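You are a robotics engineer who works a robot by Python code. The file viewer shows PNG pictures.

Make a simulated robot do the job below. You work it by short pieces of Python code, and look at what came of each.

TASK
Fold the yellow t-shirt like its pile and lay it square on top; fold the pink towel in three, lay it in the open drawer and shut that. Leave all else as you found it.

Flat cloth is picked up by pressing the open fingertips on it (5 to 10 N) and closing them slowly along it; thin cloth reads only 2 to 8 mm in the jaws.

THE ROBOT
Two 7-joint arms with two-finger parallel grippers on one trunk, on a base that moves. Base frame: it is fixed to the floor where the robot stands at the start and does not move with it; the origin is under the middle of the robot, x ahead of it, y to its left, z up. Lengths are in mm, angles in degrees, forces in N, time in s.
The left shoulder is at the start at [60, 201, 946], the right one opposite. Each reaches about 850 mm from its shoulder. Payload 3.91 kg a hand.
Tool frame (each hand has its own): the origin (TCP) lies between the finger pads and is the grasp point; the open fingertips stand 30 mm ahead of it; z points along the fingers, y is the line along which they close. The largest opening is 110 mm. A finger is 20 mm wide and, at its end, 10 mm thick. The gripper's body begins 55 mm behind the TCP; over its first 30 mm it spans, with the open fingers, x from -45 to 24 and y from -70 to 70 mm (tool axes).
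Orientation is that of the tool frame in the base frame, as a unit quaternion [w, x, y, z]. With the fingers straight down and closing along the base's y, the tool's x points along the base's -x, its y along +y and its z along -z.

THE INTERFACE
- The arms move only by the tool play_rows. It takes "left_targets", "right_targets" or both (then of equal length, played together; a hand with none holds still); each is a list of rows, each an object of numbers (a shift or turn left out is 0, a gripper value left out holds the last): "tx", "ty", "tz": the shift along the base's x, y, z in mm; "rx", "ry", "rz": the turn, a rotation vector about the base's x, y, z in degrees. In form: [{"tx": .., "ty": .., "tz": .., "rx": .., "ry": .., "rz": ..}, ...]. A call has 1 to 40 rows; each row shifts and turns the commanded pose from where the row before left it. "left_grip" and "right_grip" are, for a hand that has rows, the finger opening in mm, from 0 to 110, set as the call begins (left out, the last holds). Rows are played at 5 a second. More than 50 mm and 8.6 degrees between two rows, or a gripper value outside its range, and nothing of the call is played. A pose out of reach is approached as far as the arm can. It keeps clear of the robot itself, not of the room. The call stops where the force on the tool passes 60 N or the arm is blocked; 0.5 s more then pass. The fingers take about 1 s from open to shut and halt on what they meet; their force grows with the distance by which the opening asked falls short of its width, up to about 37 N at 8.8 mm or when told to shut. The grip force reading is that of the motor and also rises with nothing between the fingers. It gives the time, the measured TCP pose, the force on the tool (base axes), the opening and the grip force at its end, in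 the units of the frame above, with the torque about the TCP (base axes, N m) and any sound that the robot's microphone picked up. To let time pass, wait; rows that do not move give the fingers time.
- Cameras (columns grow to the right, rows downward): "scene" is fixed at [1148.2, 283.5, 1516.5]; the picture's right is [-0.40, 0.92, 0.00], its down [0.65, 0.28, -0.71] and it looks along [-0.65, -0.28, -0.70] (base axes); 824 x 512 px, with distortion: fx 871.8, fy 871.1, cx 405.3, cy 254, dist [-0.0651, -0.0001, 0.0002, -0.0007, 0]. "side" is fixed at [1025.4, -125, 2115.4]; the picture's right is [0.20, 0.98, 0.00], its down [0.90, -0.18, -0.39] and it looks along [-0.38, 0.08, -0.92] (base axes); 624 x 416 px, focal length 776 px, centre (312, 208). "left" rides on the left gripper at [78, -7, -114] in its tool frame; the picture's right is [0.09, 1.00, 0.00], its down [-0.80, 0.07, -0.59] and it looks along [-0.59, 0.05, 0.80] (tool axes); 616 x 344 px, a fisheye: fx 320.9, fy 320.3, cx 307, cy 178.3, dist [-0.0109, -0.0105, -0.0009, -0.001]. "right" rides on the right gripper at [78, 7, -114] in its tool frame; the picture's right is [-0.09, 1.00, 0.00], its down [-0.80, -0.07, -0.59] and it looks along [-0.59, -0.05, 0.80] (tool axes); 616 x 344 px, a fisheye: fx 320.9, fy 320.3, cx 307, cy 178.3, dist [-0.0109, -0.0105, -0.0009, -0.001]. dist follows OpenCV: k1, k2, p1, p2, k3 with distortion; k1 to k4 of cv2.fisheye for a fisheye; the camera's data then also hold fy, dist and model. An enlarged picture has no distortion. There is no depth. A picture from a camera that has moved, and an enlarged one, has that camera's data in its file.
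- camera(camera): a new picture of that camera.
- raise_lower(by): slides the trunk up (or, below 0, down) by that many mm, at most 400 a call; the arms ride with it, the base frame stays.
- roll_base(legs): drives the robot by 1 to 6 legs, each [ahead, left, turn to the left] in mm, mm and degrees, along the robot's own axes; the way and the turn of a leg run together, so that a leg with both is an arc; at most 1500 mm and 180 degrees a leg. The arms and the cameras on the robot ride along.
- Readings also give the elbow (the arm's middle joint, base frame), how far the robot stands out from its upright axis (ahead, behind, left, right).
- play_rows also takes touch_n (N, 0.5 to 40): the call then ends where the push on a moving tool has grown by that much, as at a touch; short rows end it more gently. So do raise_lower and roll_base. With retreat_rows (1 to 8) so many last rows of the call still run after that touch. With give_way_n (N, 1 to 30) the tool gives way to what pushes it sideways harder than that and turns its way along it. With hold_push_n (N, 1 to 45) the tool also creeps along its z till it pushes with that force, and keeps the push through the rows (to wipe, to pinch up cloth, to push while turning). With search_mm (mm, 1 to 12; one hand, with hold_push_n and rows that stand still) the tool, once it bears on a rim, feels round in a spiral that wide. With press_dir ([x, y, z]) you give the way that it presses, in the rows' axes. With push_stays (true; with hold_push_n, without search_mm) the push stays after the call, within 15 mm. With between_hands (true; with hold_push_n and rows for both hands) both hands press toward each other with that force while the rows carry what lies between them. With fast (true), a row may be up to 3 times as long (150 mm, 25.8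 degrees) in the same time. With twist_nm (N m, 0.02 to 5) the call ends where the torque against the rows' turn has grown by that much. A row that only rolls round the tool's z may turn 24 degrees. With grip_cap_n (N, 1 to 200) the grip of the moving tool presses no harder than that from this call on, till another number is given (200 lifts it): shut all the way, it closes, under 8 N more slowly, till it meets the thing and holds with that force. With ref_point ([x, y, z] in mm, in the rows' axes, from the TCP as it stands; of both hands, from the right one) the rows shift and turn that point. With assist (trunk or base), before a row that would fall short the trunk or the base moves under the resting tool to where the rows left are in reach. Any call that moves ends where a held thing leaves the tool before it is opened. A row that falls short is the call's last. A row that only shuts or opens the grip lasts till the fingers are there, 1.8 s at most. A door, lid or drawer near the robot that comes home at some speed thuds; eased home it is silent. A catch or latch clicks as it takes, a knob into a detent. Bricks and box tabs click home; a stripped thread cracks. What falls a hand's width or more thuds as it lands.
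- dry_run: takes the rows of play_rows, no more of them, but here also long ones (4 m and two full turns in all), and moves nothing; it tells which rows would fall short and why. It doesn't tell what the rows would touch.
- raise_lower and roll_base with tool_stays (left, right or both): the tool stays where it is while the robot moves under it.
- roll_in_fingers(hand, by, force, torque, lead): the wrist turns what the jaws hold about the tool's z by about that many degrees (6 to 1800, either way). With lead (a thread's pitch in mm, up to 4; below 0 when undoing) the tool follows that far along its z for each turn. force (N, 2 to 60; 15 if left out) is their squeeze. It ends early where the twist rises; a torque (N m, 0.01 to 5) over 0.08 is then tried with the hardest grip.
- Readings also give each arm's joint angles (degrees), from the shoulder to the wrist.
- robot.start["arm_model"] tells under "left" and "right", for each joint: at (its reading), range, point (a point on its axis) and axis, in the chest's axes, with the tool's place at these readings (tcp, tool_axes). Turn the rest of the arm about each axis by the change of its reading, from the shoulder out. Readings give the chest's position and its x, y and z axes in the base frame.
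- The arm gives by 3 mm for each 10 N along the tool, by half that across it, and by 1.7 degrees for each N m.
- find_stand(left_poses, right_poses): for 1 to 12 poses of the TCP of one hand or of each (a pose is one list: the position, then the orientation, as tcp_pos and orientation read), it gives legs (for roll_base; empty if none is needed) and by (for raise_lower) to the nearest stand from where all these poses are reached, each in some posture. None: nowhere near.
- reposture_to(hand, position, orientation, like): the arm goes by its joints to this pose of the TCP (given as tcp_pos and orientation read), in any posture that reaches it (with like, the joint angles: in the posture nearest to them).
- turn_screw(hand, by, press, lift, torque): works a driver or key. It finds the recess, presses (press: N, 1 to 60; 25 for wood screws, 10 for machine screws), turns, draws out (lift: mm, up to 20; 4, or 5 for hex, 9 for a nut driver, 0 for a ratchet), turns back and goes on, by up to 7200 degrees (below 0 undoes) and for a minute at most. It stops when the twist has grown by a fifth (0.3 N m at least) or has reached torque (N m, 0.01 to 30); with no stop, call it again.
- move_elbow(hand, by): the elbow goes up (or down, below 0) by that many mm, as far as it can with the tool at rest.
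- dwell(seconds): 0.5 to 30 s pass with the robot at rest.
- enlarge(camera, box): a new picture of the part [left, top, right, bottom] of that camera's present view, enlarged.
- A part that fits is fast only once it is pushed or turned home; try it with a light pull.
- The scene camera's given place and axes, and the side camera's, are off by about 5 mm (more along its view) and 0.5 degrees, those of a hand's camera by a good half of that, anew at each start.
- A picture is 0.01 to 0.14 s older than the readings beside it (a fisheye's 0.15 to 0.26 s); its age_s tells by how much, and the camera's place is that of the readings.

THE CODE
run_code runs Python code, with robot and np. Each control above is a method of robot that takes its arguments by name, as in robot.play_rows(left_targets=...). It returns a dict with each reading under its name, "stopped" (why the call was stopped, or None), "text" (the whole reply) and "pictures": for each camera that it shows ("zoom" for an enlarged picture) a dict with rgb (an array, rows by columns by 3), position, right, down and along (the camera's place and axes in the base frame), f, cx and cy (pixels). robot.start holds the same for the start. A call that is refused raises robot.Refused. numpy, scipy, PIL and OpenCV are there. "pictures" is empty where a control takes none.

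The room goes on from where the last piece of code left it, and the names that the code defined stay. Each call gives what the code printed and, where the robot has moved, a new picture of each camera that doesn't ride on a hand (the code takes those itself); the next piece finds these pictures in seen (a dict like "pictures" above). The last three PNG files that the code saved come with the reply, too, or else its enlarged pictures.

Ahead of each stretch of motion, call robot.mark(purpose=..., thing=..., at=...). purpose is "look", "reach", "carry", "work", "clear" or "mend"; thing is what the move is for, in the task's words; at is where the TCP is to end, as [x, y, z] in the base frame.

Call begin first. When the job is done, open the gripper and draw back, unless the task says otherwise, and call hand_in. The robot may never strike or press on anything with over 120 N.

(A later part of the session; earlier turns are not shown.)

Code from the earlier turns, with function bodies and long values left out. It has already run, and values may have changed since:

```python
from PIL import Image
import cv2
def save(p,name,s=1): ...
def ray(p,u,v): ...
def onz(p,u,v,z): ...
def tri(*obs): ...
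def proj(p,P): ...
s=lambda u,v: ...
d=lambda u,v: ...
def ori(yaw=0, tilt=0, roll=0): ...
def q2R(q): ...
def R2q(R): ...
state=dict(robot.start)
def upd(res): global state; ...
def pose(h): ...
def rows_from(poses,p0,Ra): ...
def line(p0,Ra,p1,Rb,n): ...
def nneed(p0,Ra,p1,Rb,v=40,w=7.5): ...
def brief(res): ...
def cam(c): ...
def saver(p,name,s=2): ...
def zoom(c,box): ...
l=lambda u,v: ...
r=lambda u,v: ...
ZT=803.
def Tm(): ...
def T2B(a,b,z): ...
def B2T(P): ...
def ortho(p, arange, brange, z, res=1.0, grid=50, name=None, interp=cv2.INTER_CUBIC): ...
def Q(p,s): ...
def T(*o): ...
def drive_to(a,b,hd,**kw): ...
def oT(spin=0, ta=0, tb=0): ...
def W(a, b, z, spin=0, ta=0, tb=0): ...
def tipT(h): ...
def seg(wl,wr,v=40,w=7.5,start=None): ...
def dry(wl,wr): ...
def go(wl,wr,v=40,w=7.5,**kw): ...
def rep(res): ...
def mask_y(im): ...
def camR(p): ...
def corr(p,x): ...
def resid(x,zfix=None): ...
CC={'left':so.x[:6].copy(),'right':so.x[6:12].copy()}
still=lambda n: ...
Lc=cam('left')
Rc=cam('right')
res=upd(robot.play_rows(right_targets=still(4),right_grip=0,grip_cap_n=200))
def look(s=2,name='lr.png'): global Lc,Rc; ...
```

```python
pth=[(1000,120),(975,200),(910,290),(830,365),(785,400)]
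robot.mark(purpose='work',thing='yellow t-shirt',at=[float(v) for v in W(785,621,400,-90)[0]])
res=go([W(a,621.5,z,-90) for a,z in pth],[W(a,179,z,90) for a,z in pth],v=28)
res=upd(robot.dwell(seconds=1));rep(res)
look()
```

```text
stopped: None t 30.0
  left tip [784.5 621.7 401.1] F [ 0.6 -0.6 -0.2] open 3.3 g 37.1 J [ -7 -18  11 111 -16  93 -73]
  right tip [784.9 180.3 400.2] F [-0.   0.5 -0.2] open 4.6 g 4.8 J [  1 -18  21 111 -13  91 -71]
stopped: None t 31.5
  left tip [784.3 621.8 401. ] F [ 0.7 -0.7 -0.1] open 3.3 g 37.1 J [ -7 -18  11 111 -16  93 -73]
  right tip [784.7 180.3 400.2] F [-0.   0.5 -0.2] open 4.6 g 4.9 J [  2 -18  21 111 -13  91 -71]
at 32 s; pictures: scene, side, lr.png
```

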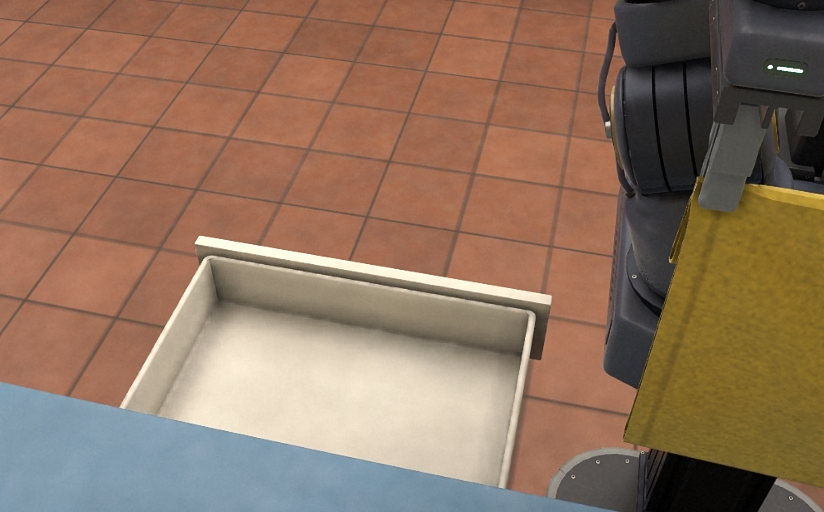

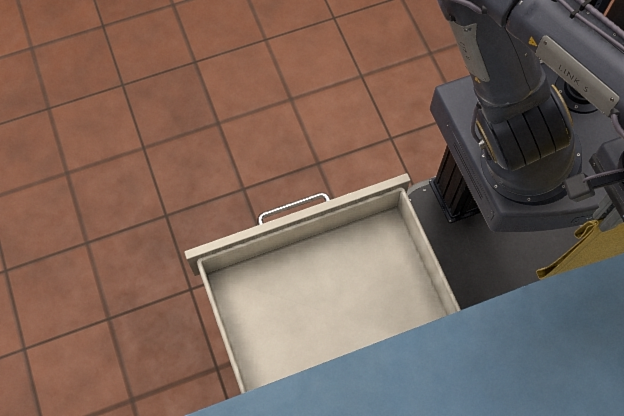

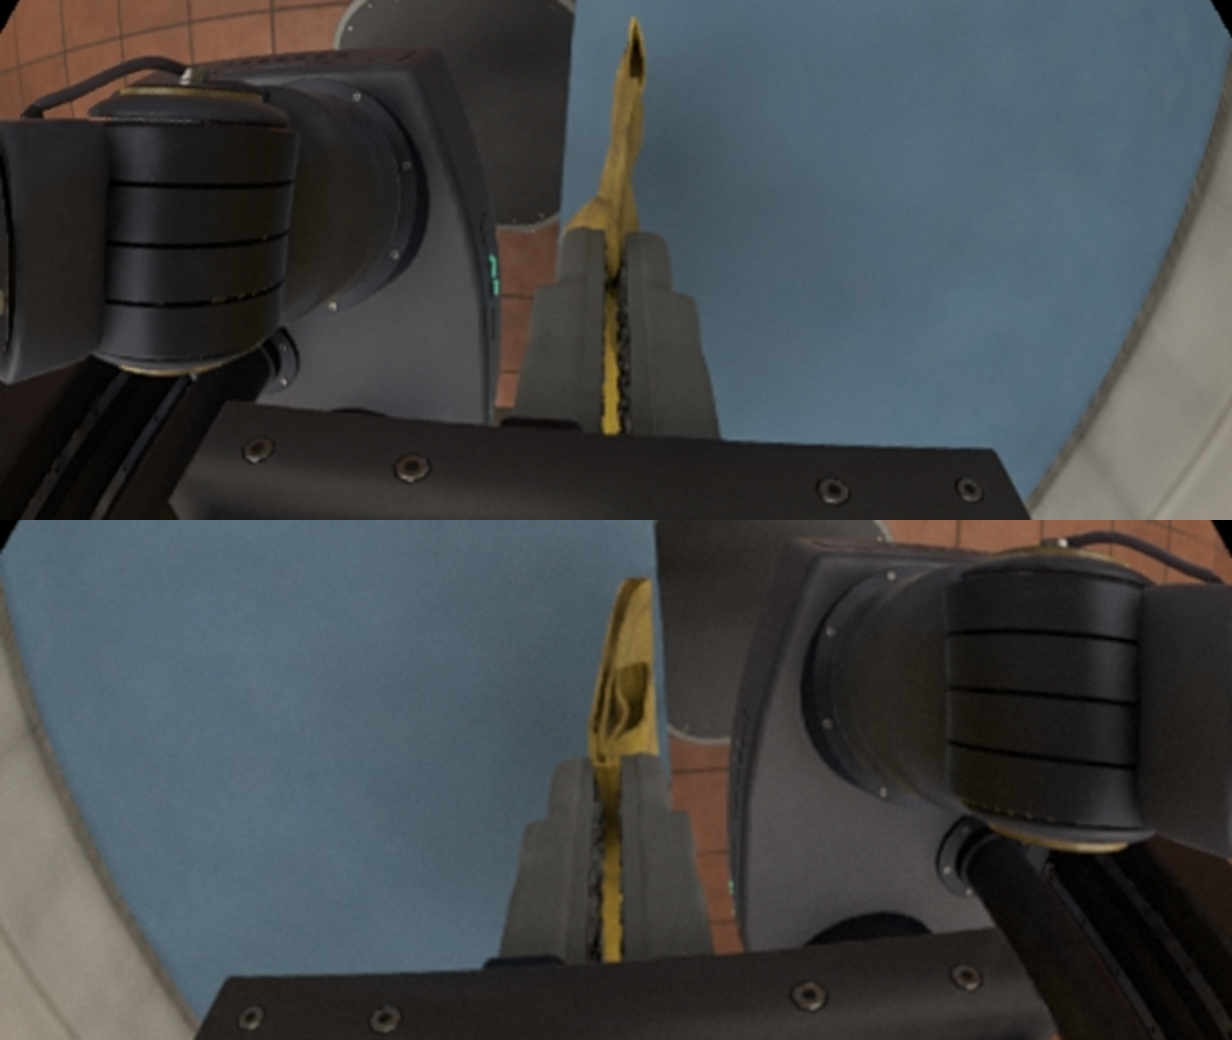

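```python
pth=[(812,376),(850,342),(1000,192),(1175,14)]
dry([W(a,621.5,z,-90) for a,z in pth],[W(a,179,z,90) for a,z in pth])
robot.mark(purpose='work',thing='yellow t-shirt',at=[float(v) for v in W(1175,621,14,-90)[0]])
pth=[(812,376),(850,342),(1010,182)]
res=go([W(a,621.5,z,-90) for a,z in pth],[W(a,179,z,90) for a,z in pth],v=25)
look()
```

```text
every row is in reach
stopped: None t 35.1
  left tip [1011.2  621.1  181.2] F [ 0.5 -0.9  0. ] open 3.3 g 37.2 J [  1  30   2  98 -26  55 -74]
  right tip [1011.3  178.2  181.8] F [ 0.   0.8 -0.2] open 4.6 g 4.4 J [  7  32  14  98 -33  58 -66]
at 37 s; pictures: scene, side, lr.png
```

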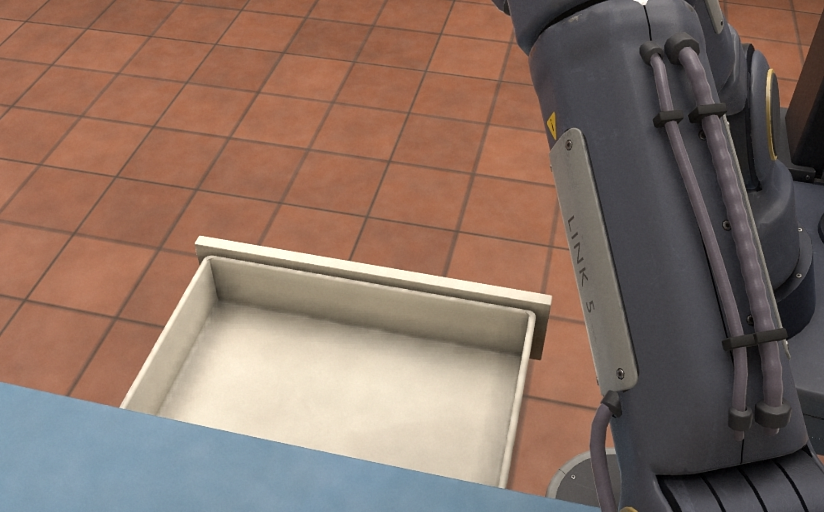

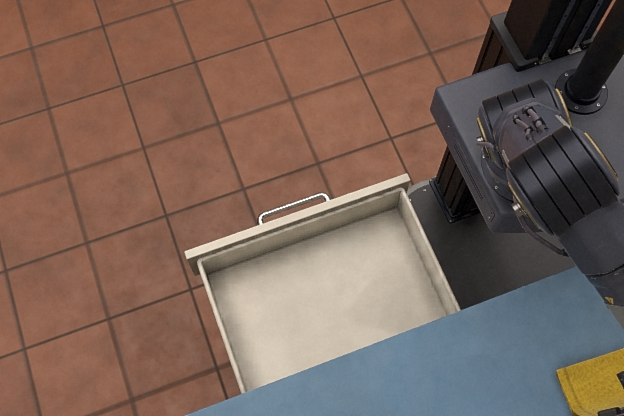

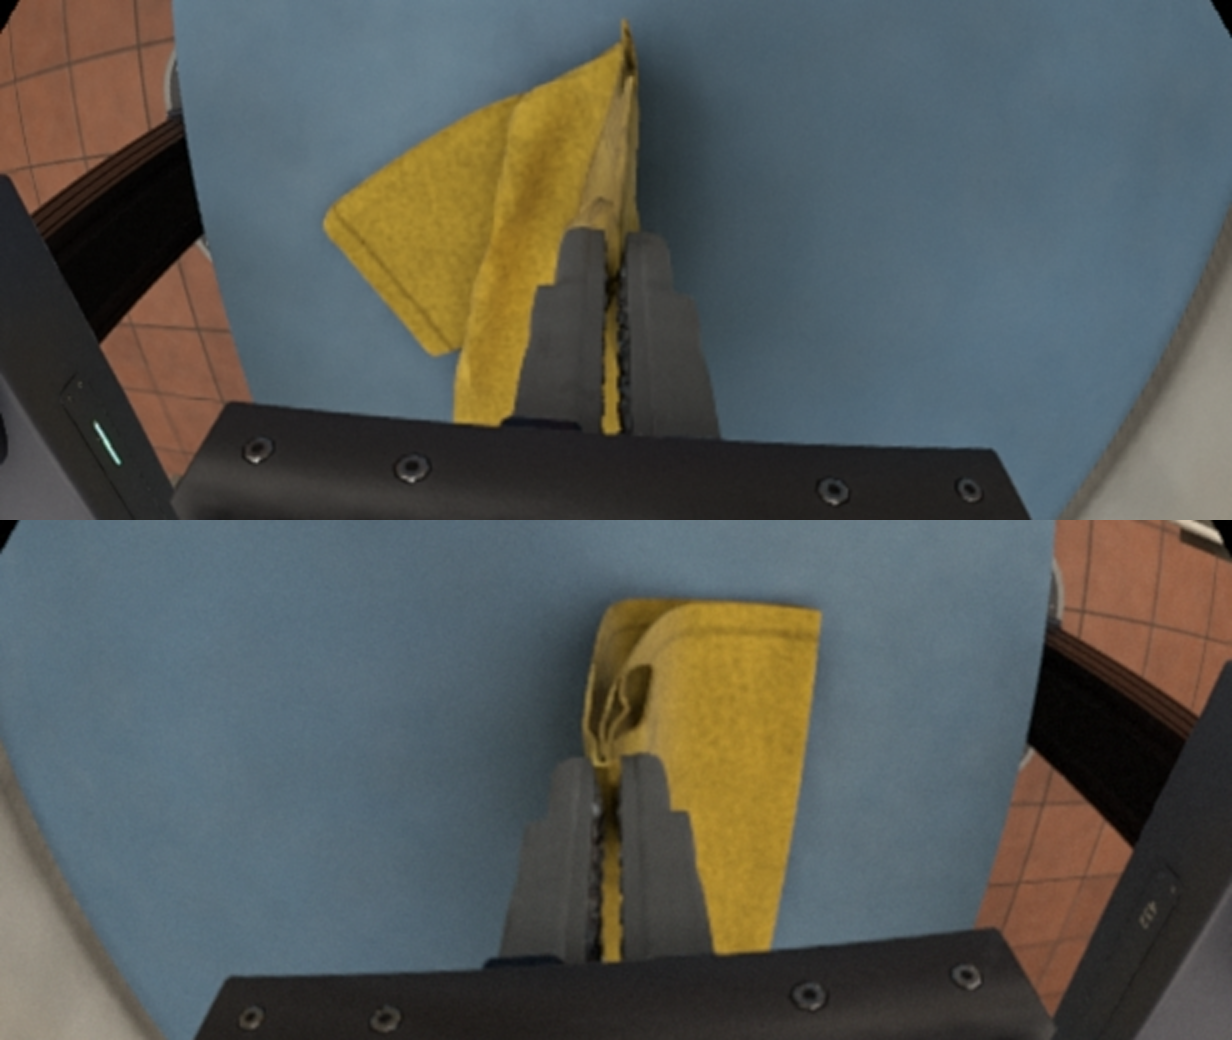

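```python
pth=[(1090,110),(1145,52),(1182,14)]
dry([W(a,621.5,z,-90) for a,z in pth],[W(a,179,z,90) for a,z in pth])
res=go([W(a,621.5,z,-90) for a,z in pth],[W(a,179,z,90) for a,z in pth],v=22)
look()
```

```text
every row is in reach
stopped: None t 39.8
  left tip [1181.5  622.    14.2] F [ 0.3 -0.2  0.3] open 3.3 g 37.0 J [  6  72   2  48 -26  60 -82]
  right tip [1181.7  179.2   13.8] F [-0.3  0.2  0. ] open 4.6 g 4.7 J [  8  73  11  49 -36  61 -76]
at 40 s; pictures: scene, side, lr.png
```

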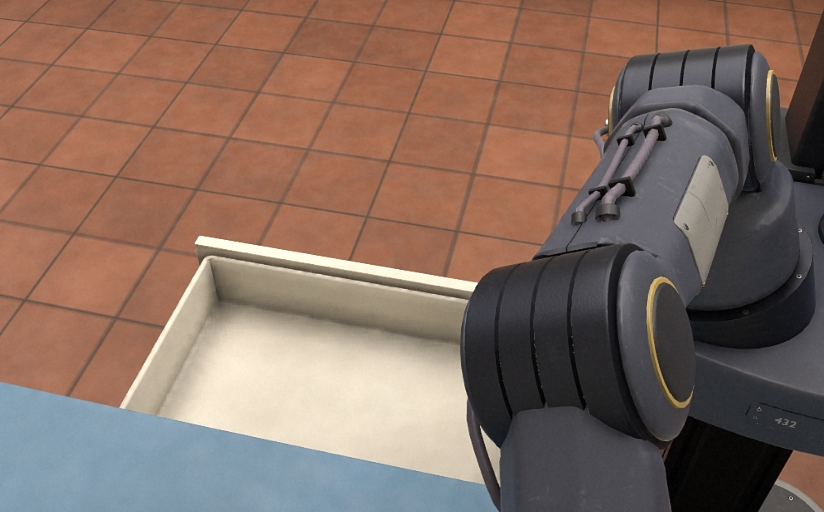

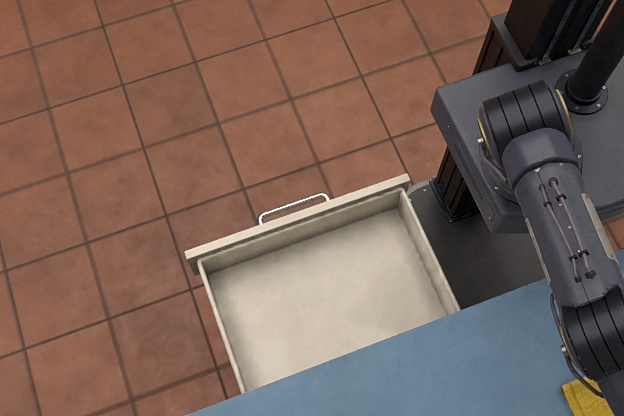

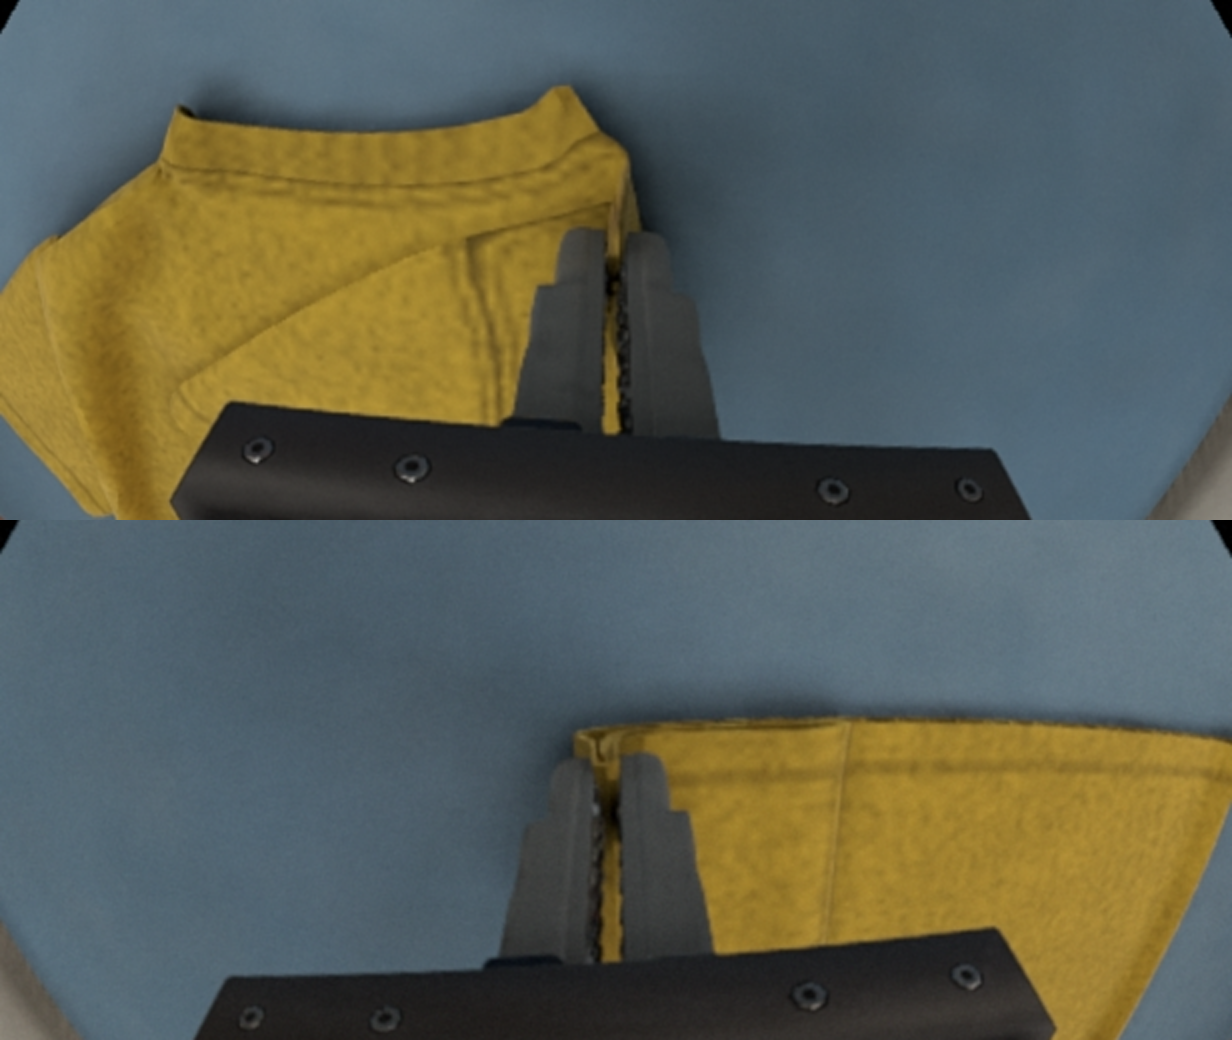

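```python
robot.mark(purpose='clear',thing='yellow t-shirt',at=[float(v) for v in W(1205,621,45,-90)[0]])
res=go([W(1183,621.5,14,-90),W(1186,621.5,14,-90),W(1194,621.5,14,-90),W(1200,621.5,17,-90),W(1206,621.5,30,-90),W(1195,621.5,55,-90)],
       [W(1183,179,14,90),W(1186,179,14,90),W(1194,179,14,90),W(1200,179,17,90),W(1206,179,30,90),W(1195,179,55,90)],left_grip=34,right_grip=34,grip_cap_n=200)
look(name='lr0.png')
robot.mark(purpose='reach',thing='yellow t-shirt',at=[float(v) for v in W(860,530,0,-90)[0]])
res=go([W(1120,610,140,-90),W(940,575,210,-90)],[W(1120,175,140,90),W(980,165,210,90)])
look()
def cc(p,h): return corr(p,CC[h])
def two(ar,bl,br,z=3,res=0.7,name='o.png'):
    a,_=ortho(cc(Lc,'left'),ar,bl,ZT+z,res,50);b,_=ortho(cc(Rc,'right'),ar,br,ZT+z,res,50)
    Image.fromarray(np.hstack([a,np.zeros((a.shape[0],6,3),np.uint8),b])).save(name)
two((760,1260),(330,700),(110,480),3,0.55)
```

```text
stopped: None t 41.7
  left tip [1195.5  621.5   55.5] F [0.7 0.3 0.2] open 34.3 g 0.1 J [  5  71   3  44 -25  66 -84]
  right tip [1194.9  179.2   55. ] F [ 0.1  0.3 -0.1] open 33.7 g 0.1 J [  6  72  12  45 -34  67 -78]
stopped: None t 43.7
  left tip [939.9 574.8 210.1] F [0.4 0.2 0. ] open 34.3 g 0.0 J [ -6  20   4 111 -26  55 -64]
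  right tip [980.4 164.7 210. ] F [0.5 0.3 0. ] open 33.7 g 0.1 J [ 10  25  16 103 -32  60 -67]
at 44 s; pictures: scene, side, lr0.png, lr.png, o.png
```

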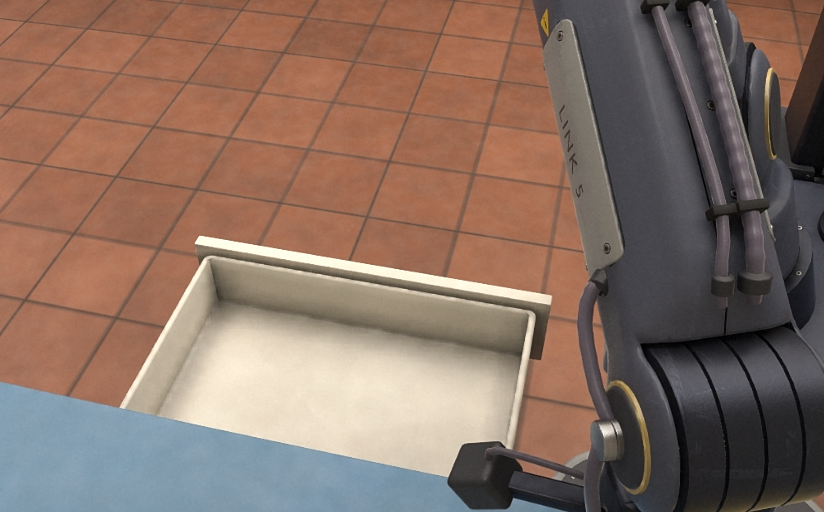

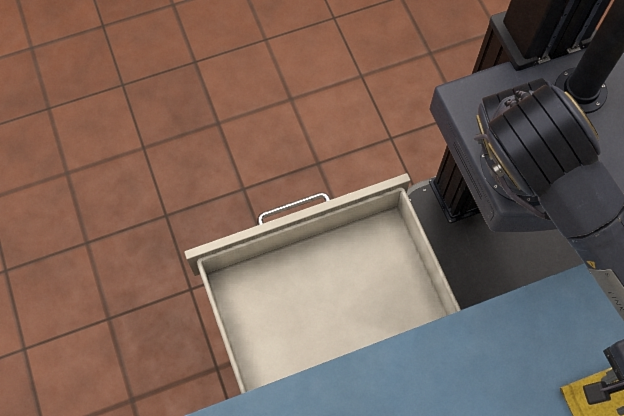

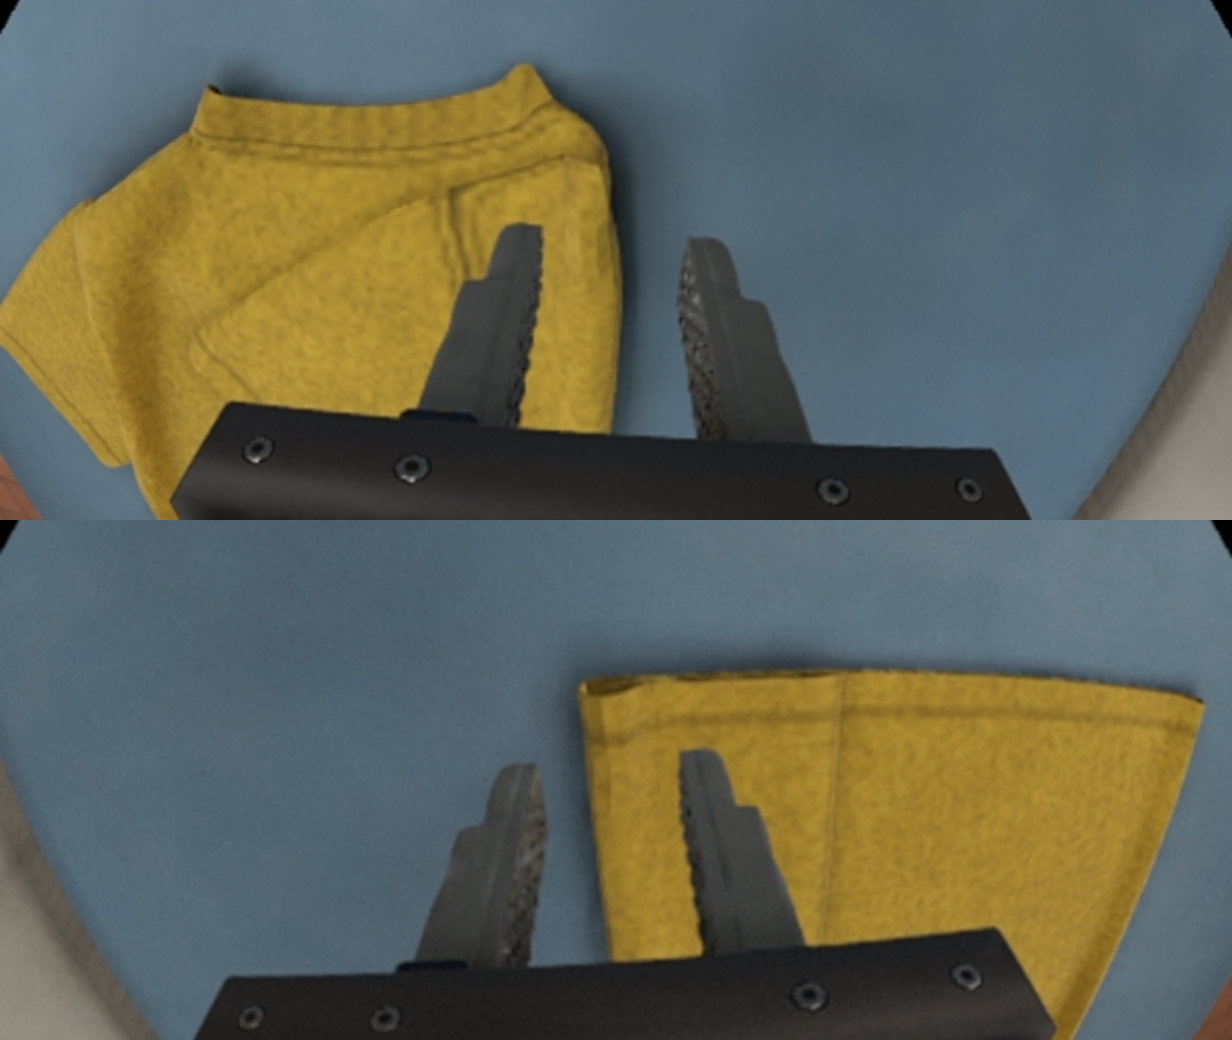

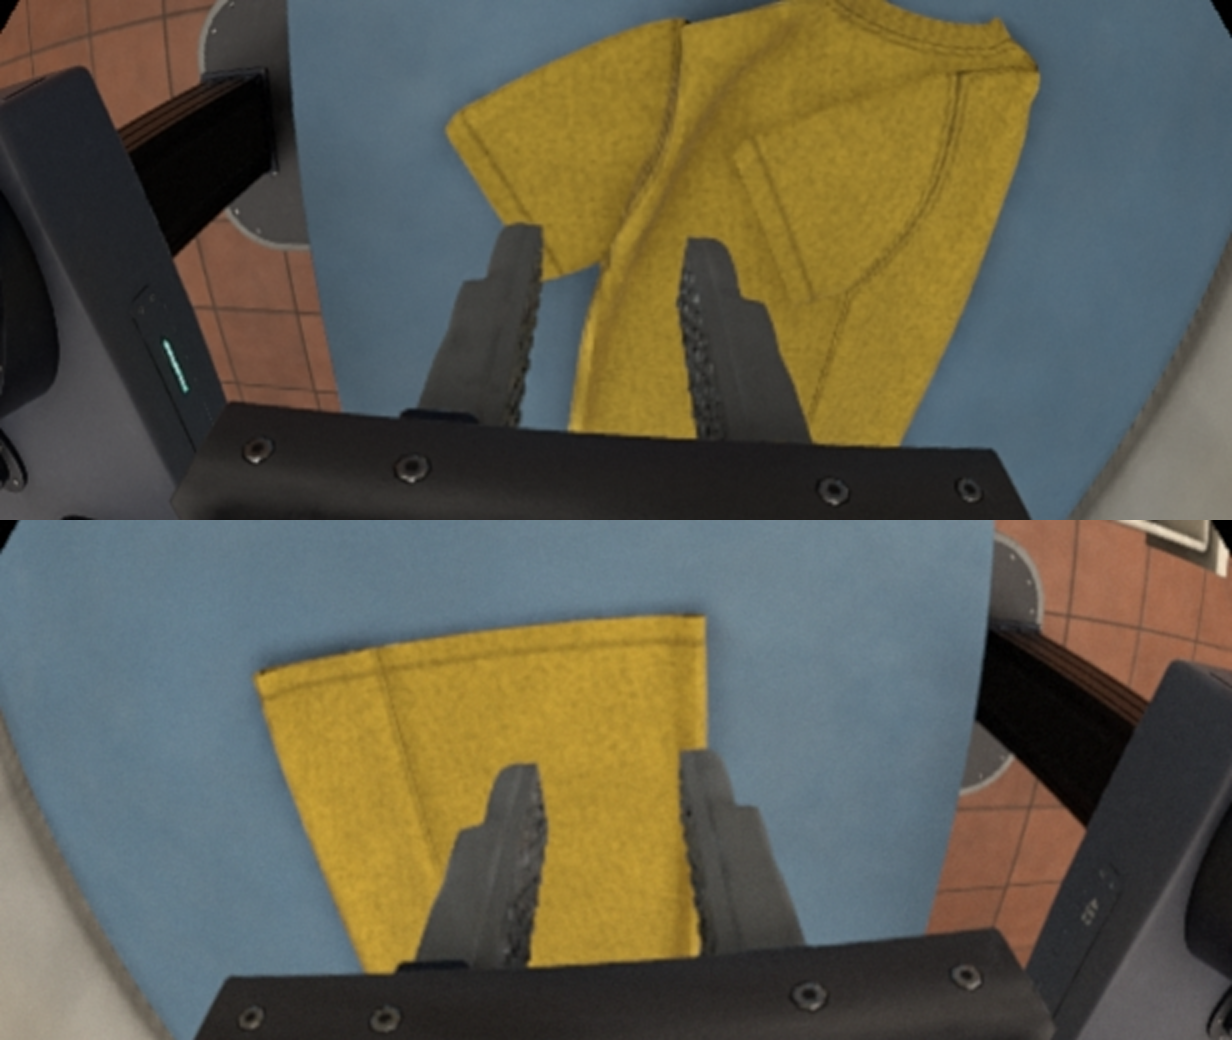

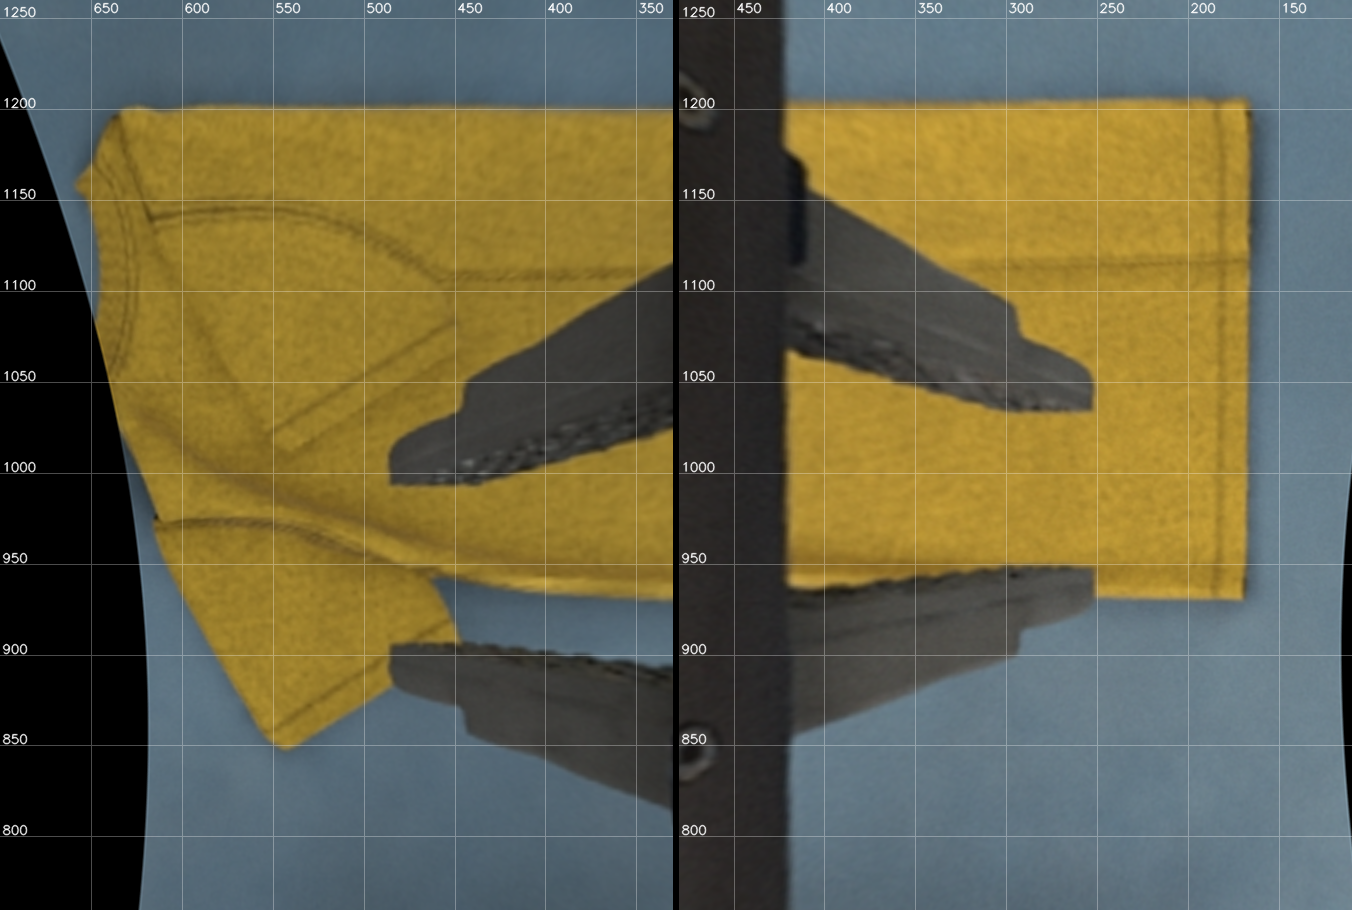

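```python
saver(zoom('left',[215,0,395,180]),'z1.png',1.5);saver(zoom('right',[290,30,400,140]),'z2.png',1.2)
pl=[(882,534,0,0),(880,534,40,0),(915,534,100,-5),(990,534,135,-12),(1070,534,115,-15),(1120,534,55,-15),(1132,534,18,-15)]
pr=[(955,181,0,0),(958,181,18,0),(975,181,40,-8),(1003,181,55,-18),(1030,181,52,-26),(1041,181,32,-30),(1040,181,17,-30)]
dry([W(a,b,z,-90,t) for a,b,z,t in pl],[W(a,b,z,90,t) for a,b,z,t in pr])
```

```text
every row is in reach
at 44 s; pictures: scene, side, z1.png, z2.png
```

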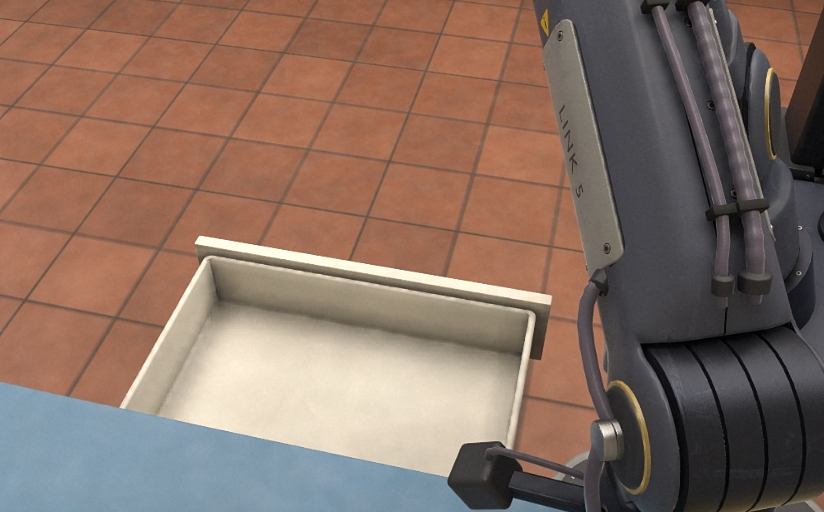

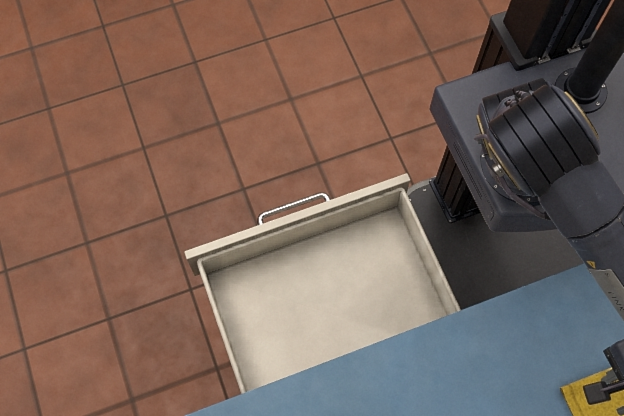

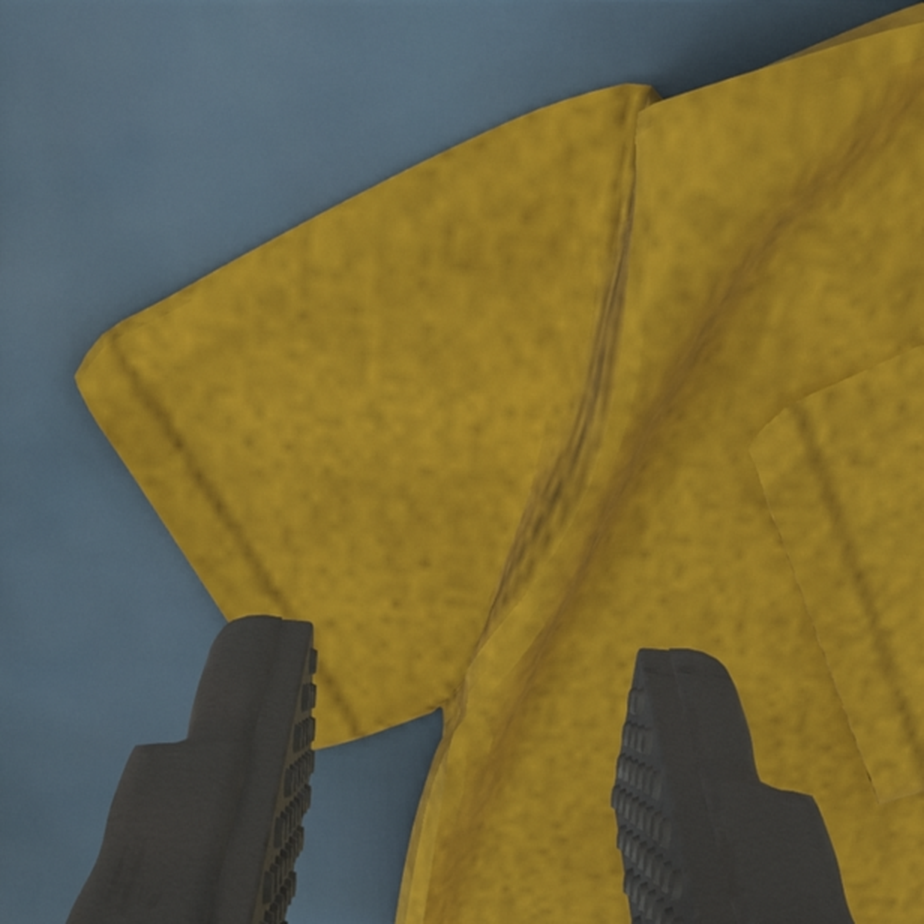

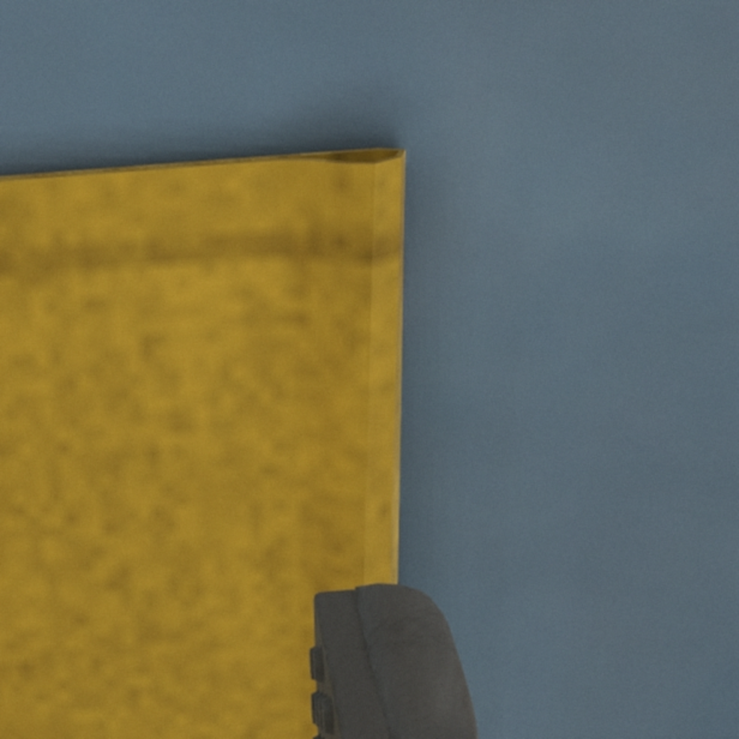

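```python
def press(hands=('left','right'),f=7,n=5):
    res=upd(robot.play_rows(**{h+'_targets':still(n) for h in hands},hold_push_n=f));rep(res);return res
def pinch(hands=('left','right'),f=7,cap=7.5,n=6):
    res=upd(robot.play_rows(**{h+'_targets':still(n) for h in hands},**{h+'_grip':0 for h in hands},hold_push_n=f,grip_cap_n=cap));rep(res);return res
robot.mark(purpose='reach',thing='yellow t-shirt',at=[float(v) for v in W(884,533,0,-90)[0]])
res=go([W(888,536,50,-90),W(884,533,7,-90)],[W(958,180,50,90),W(957,181,7,90)],v=35)
press()
look(name='lr0.png')
```

```text
stopped: None t 45.6
  left tip [884.3 533.2   7.4] F [1.  0.3 0. ] open 34.3 g 0.1 J [-17  51 -14 124 -46  13 -36]
  right tip [956.7 181.4   6.6] F [0.  0.  0.5] open 33.7 g 0.0 J [  7  50   2 110 -50  28 -50]
stopped: None t 46.8
  left tip [884.2 533.5  -0.5] F [0.6 1.2 5.3] open 34.3 g 0.0 J [-18  53 -15 123 -47  11 -35]
  right tip [956.9 181.7  -0.6] F [-0.3  0.5  6.9] open 33.7 g 0.0 J [  6  51   1 110 -51  27 -49]
at 47 s; pictures: scene, side, lr0.png
```

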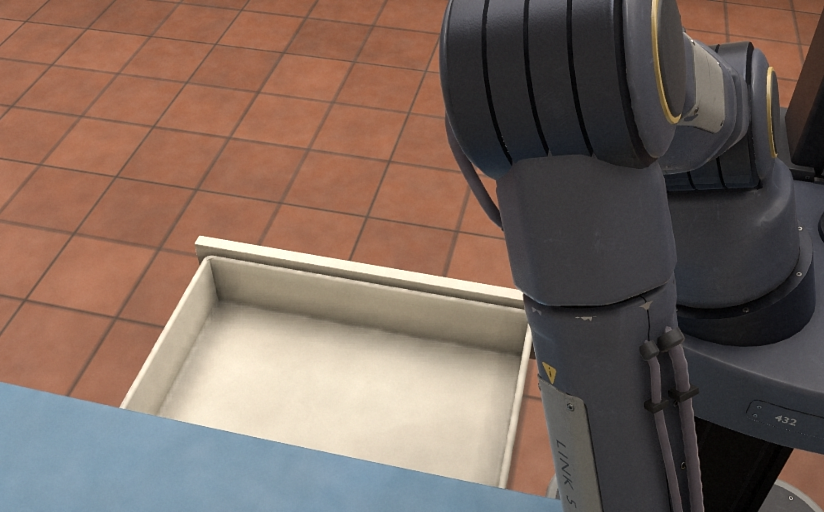

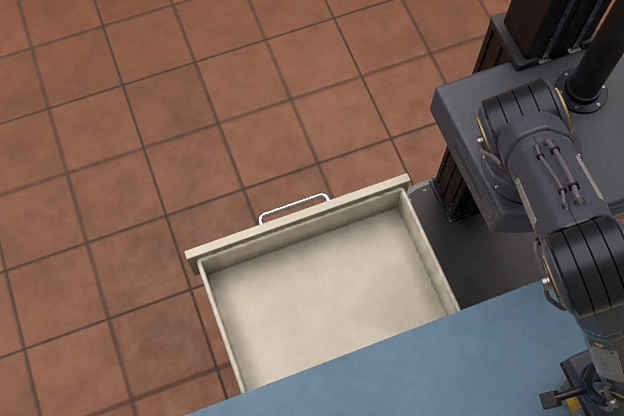

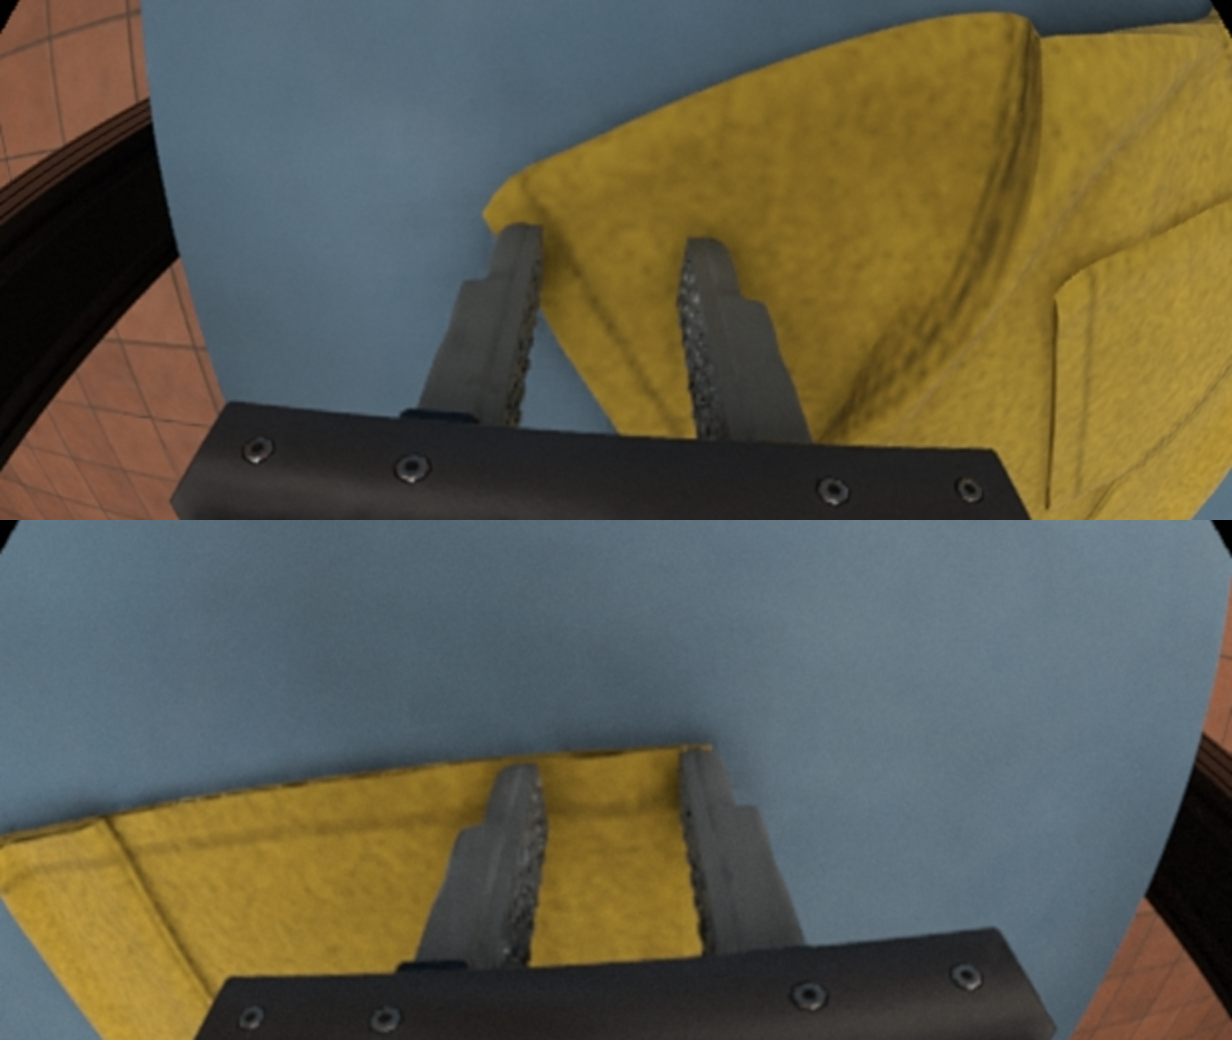

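```python
robot.mark(purpose='work',thing='yellow t-shirt',at=[float(v) for v in W(1132,534,18,-90,-15)[0]])
pinch()
look(name='lr0.png')
if state['left_opening']>1.5 and state['right_opening']>1.5:
    res=go([W(880,533,20,-90),W(882,533,48,-90)],[W(957,181,10,90),W(961,181,22,90)],v=20)
    look()
```

```text
stopped: None t 51.9
  left tip [884.7 533.6  -0.5] F [ 0.6 -0.7  6.7] open 2.6 g 8.8 J [-17  53 -15 123 -47  11 -35]
  right tip [957.2 181.5  -0.6] F [-0.2 -0.5  7.5] open 4.0 g 12.4 J [  6  51   1 110 -51  26 -48]
stopped: None t 53.3
  left tip [881.3 533.   45.6] F [ 0.6 -0.3 -0.2] open 2.3 g 9.1 J [-16  43  -9 126 -44  20 -39]
  right tip [960.7 180.6  20. ] F [-0.2  0.2 -0.3] open 4.0 g 12.5 J [  7  48   3 110 -48  31 -51]
at 53 s; pictures: scene, side, lr0.png, lr.png
```

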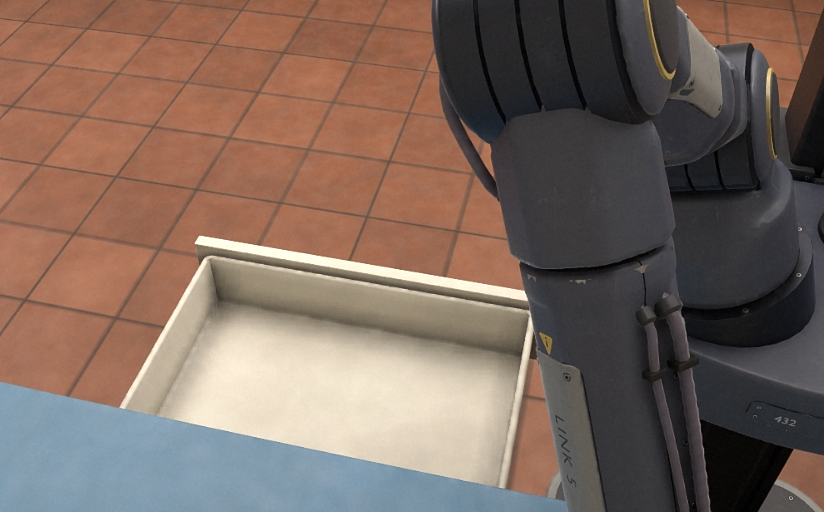

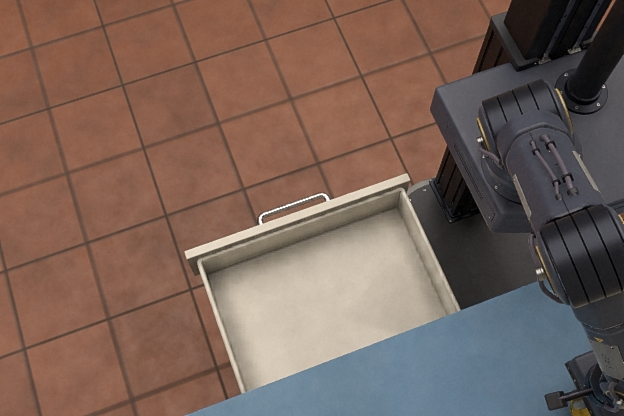

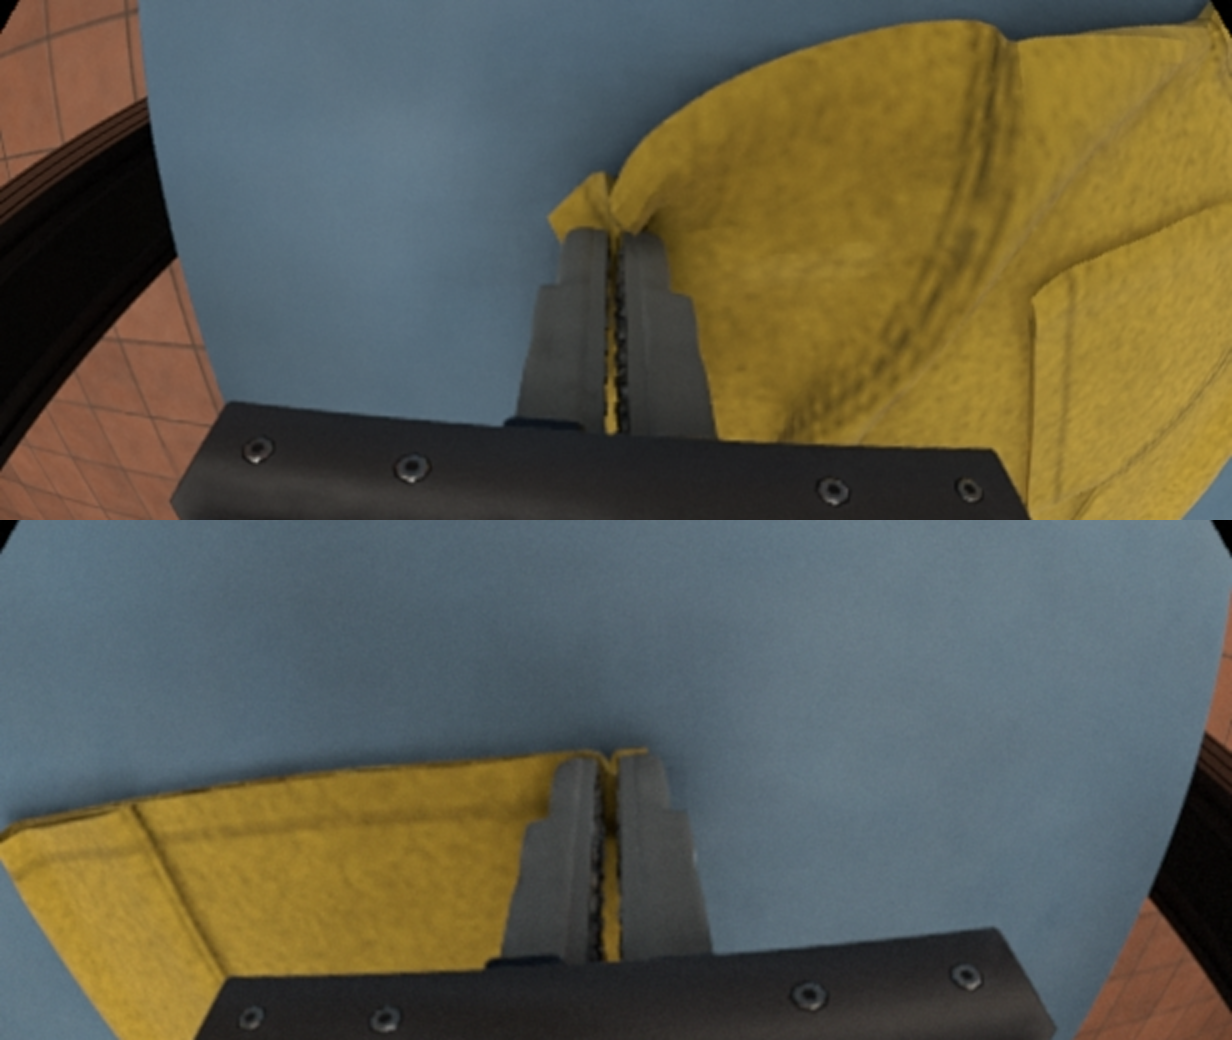

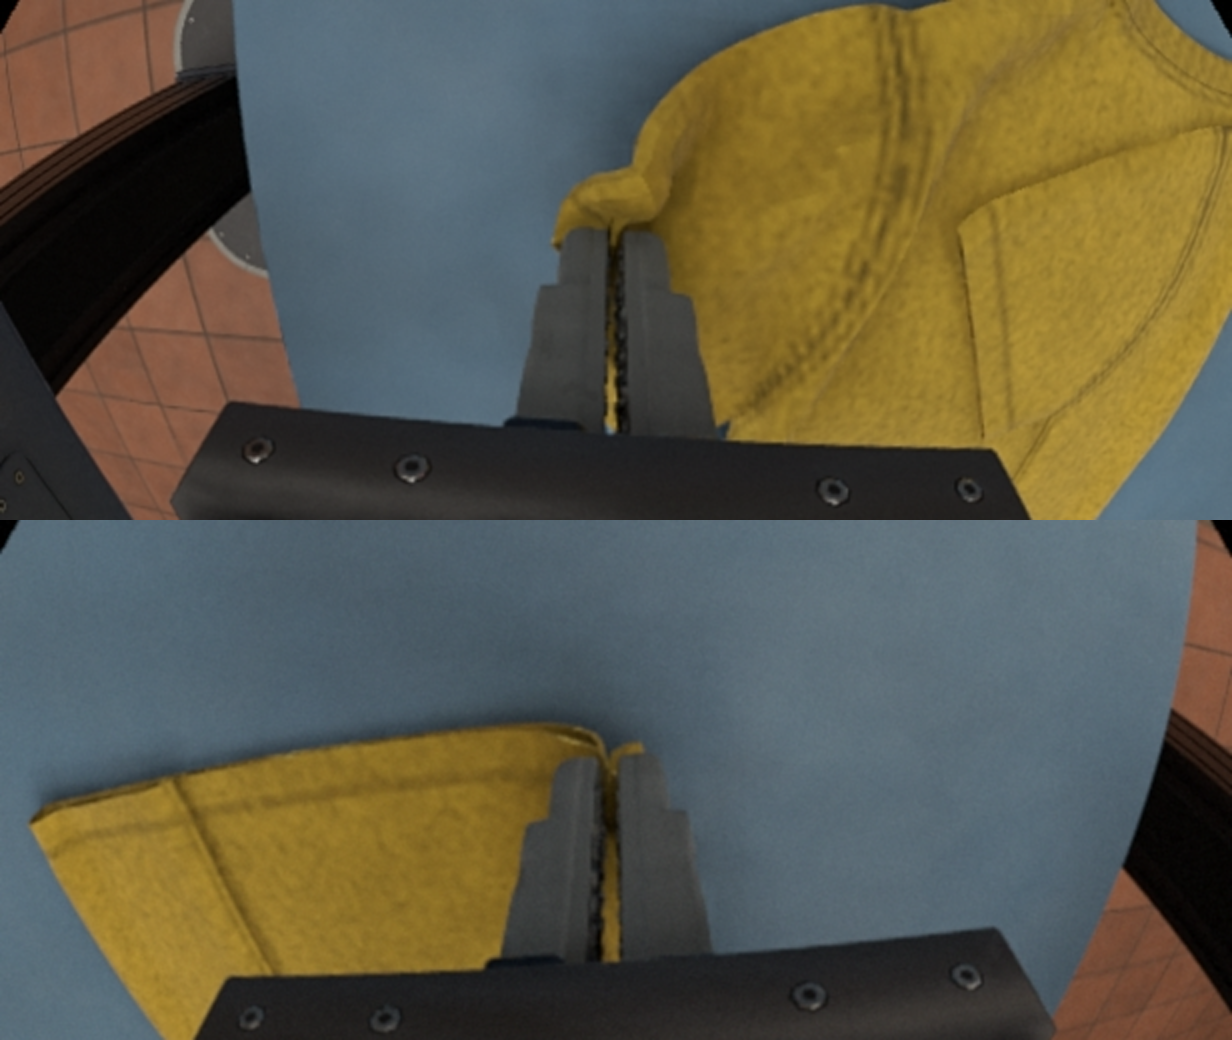

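```python
two((860,1260),(400,700),(110,330),3,0.45)
```

```text
at 53 s; pictures: o.png
```

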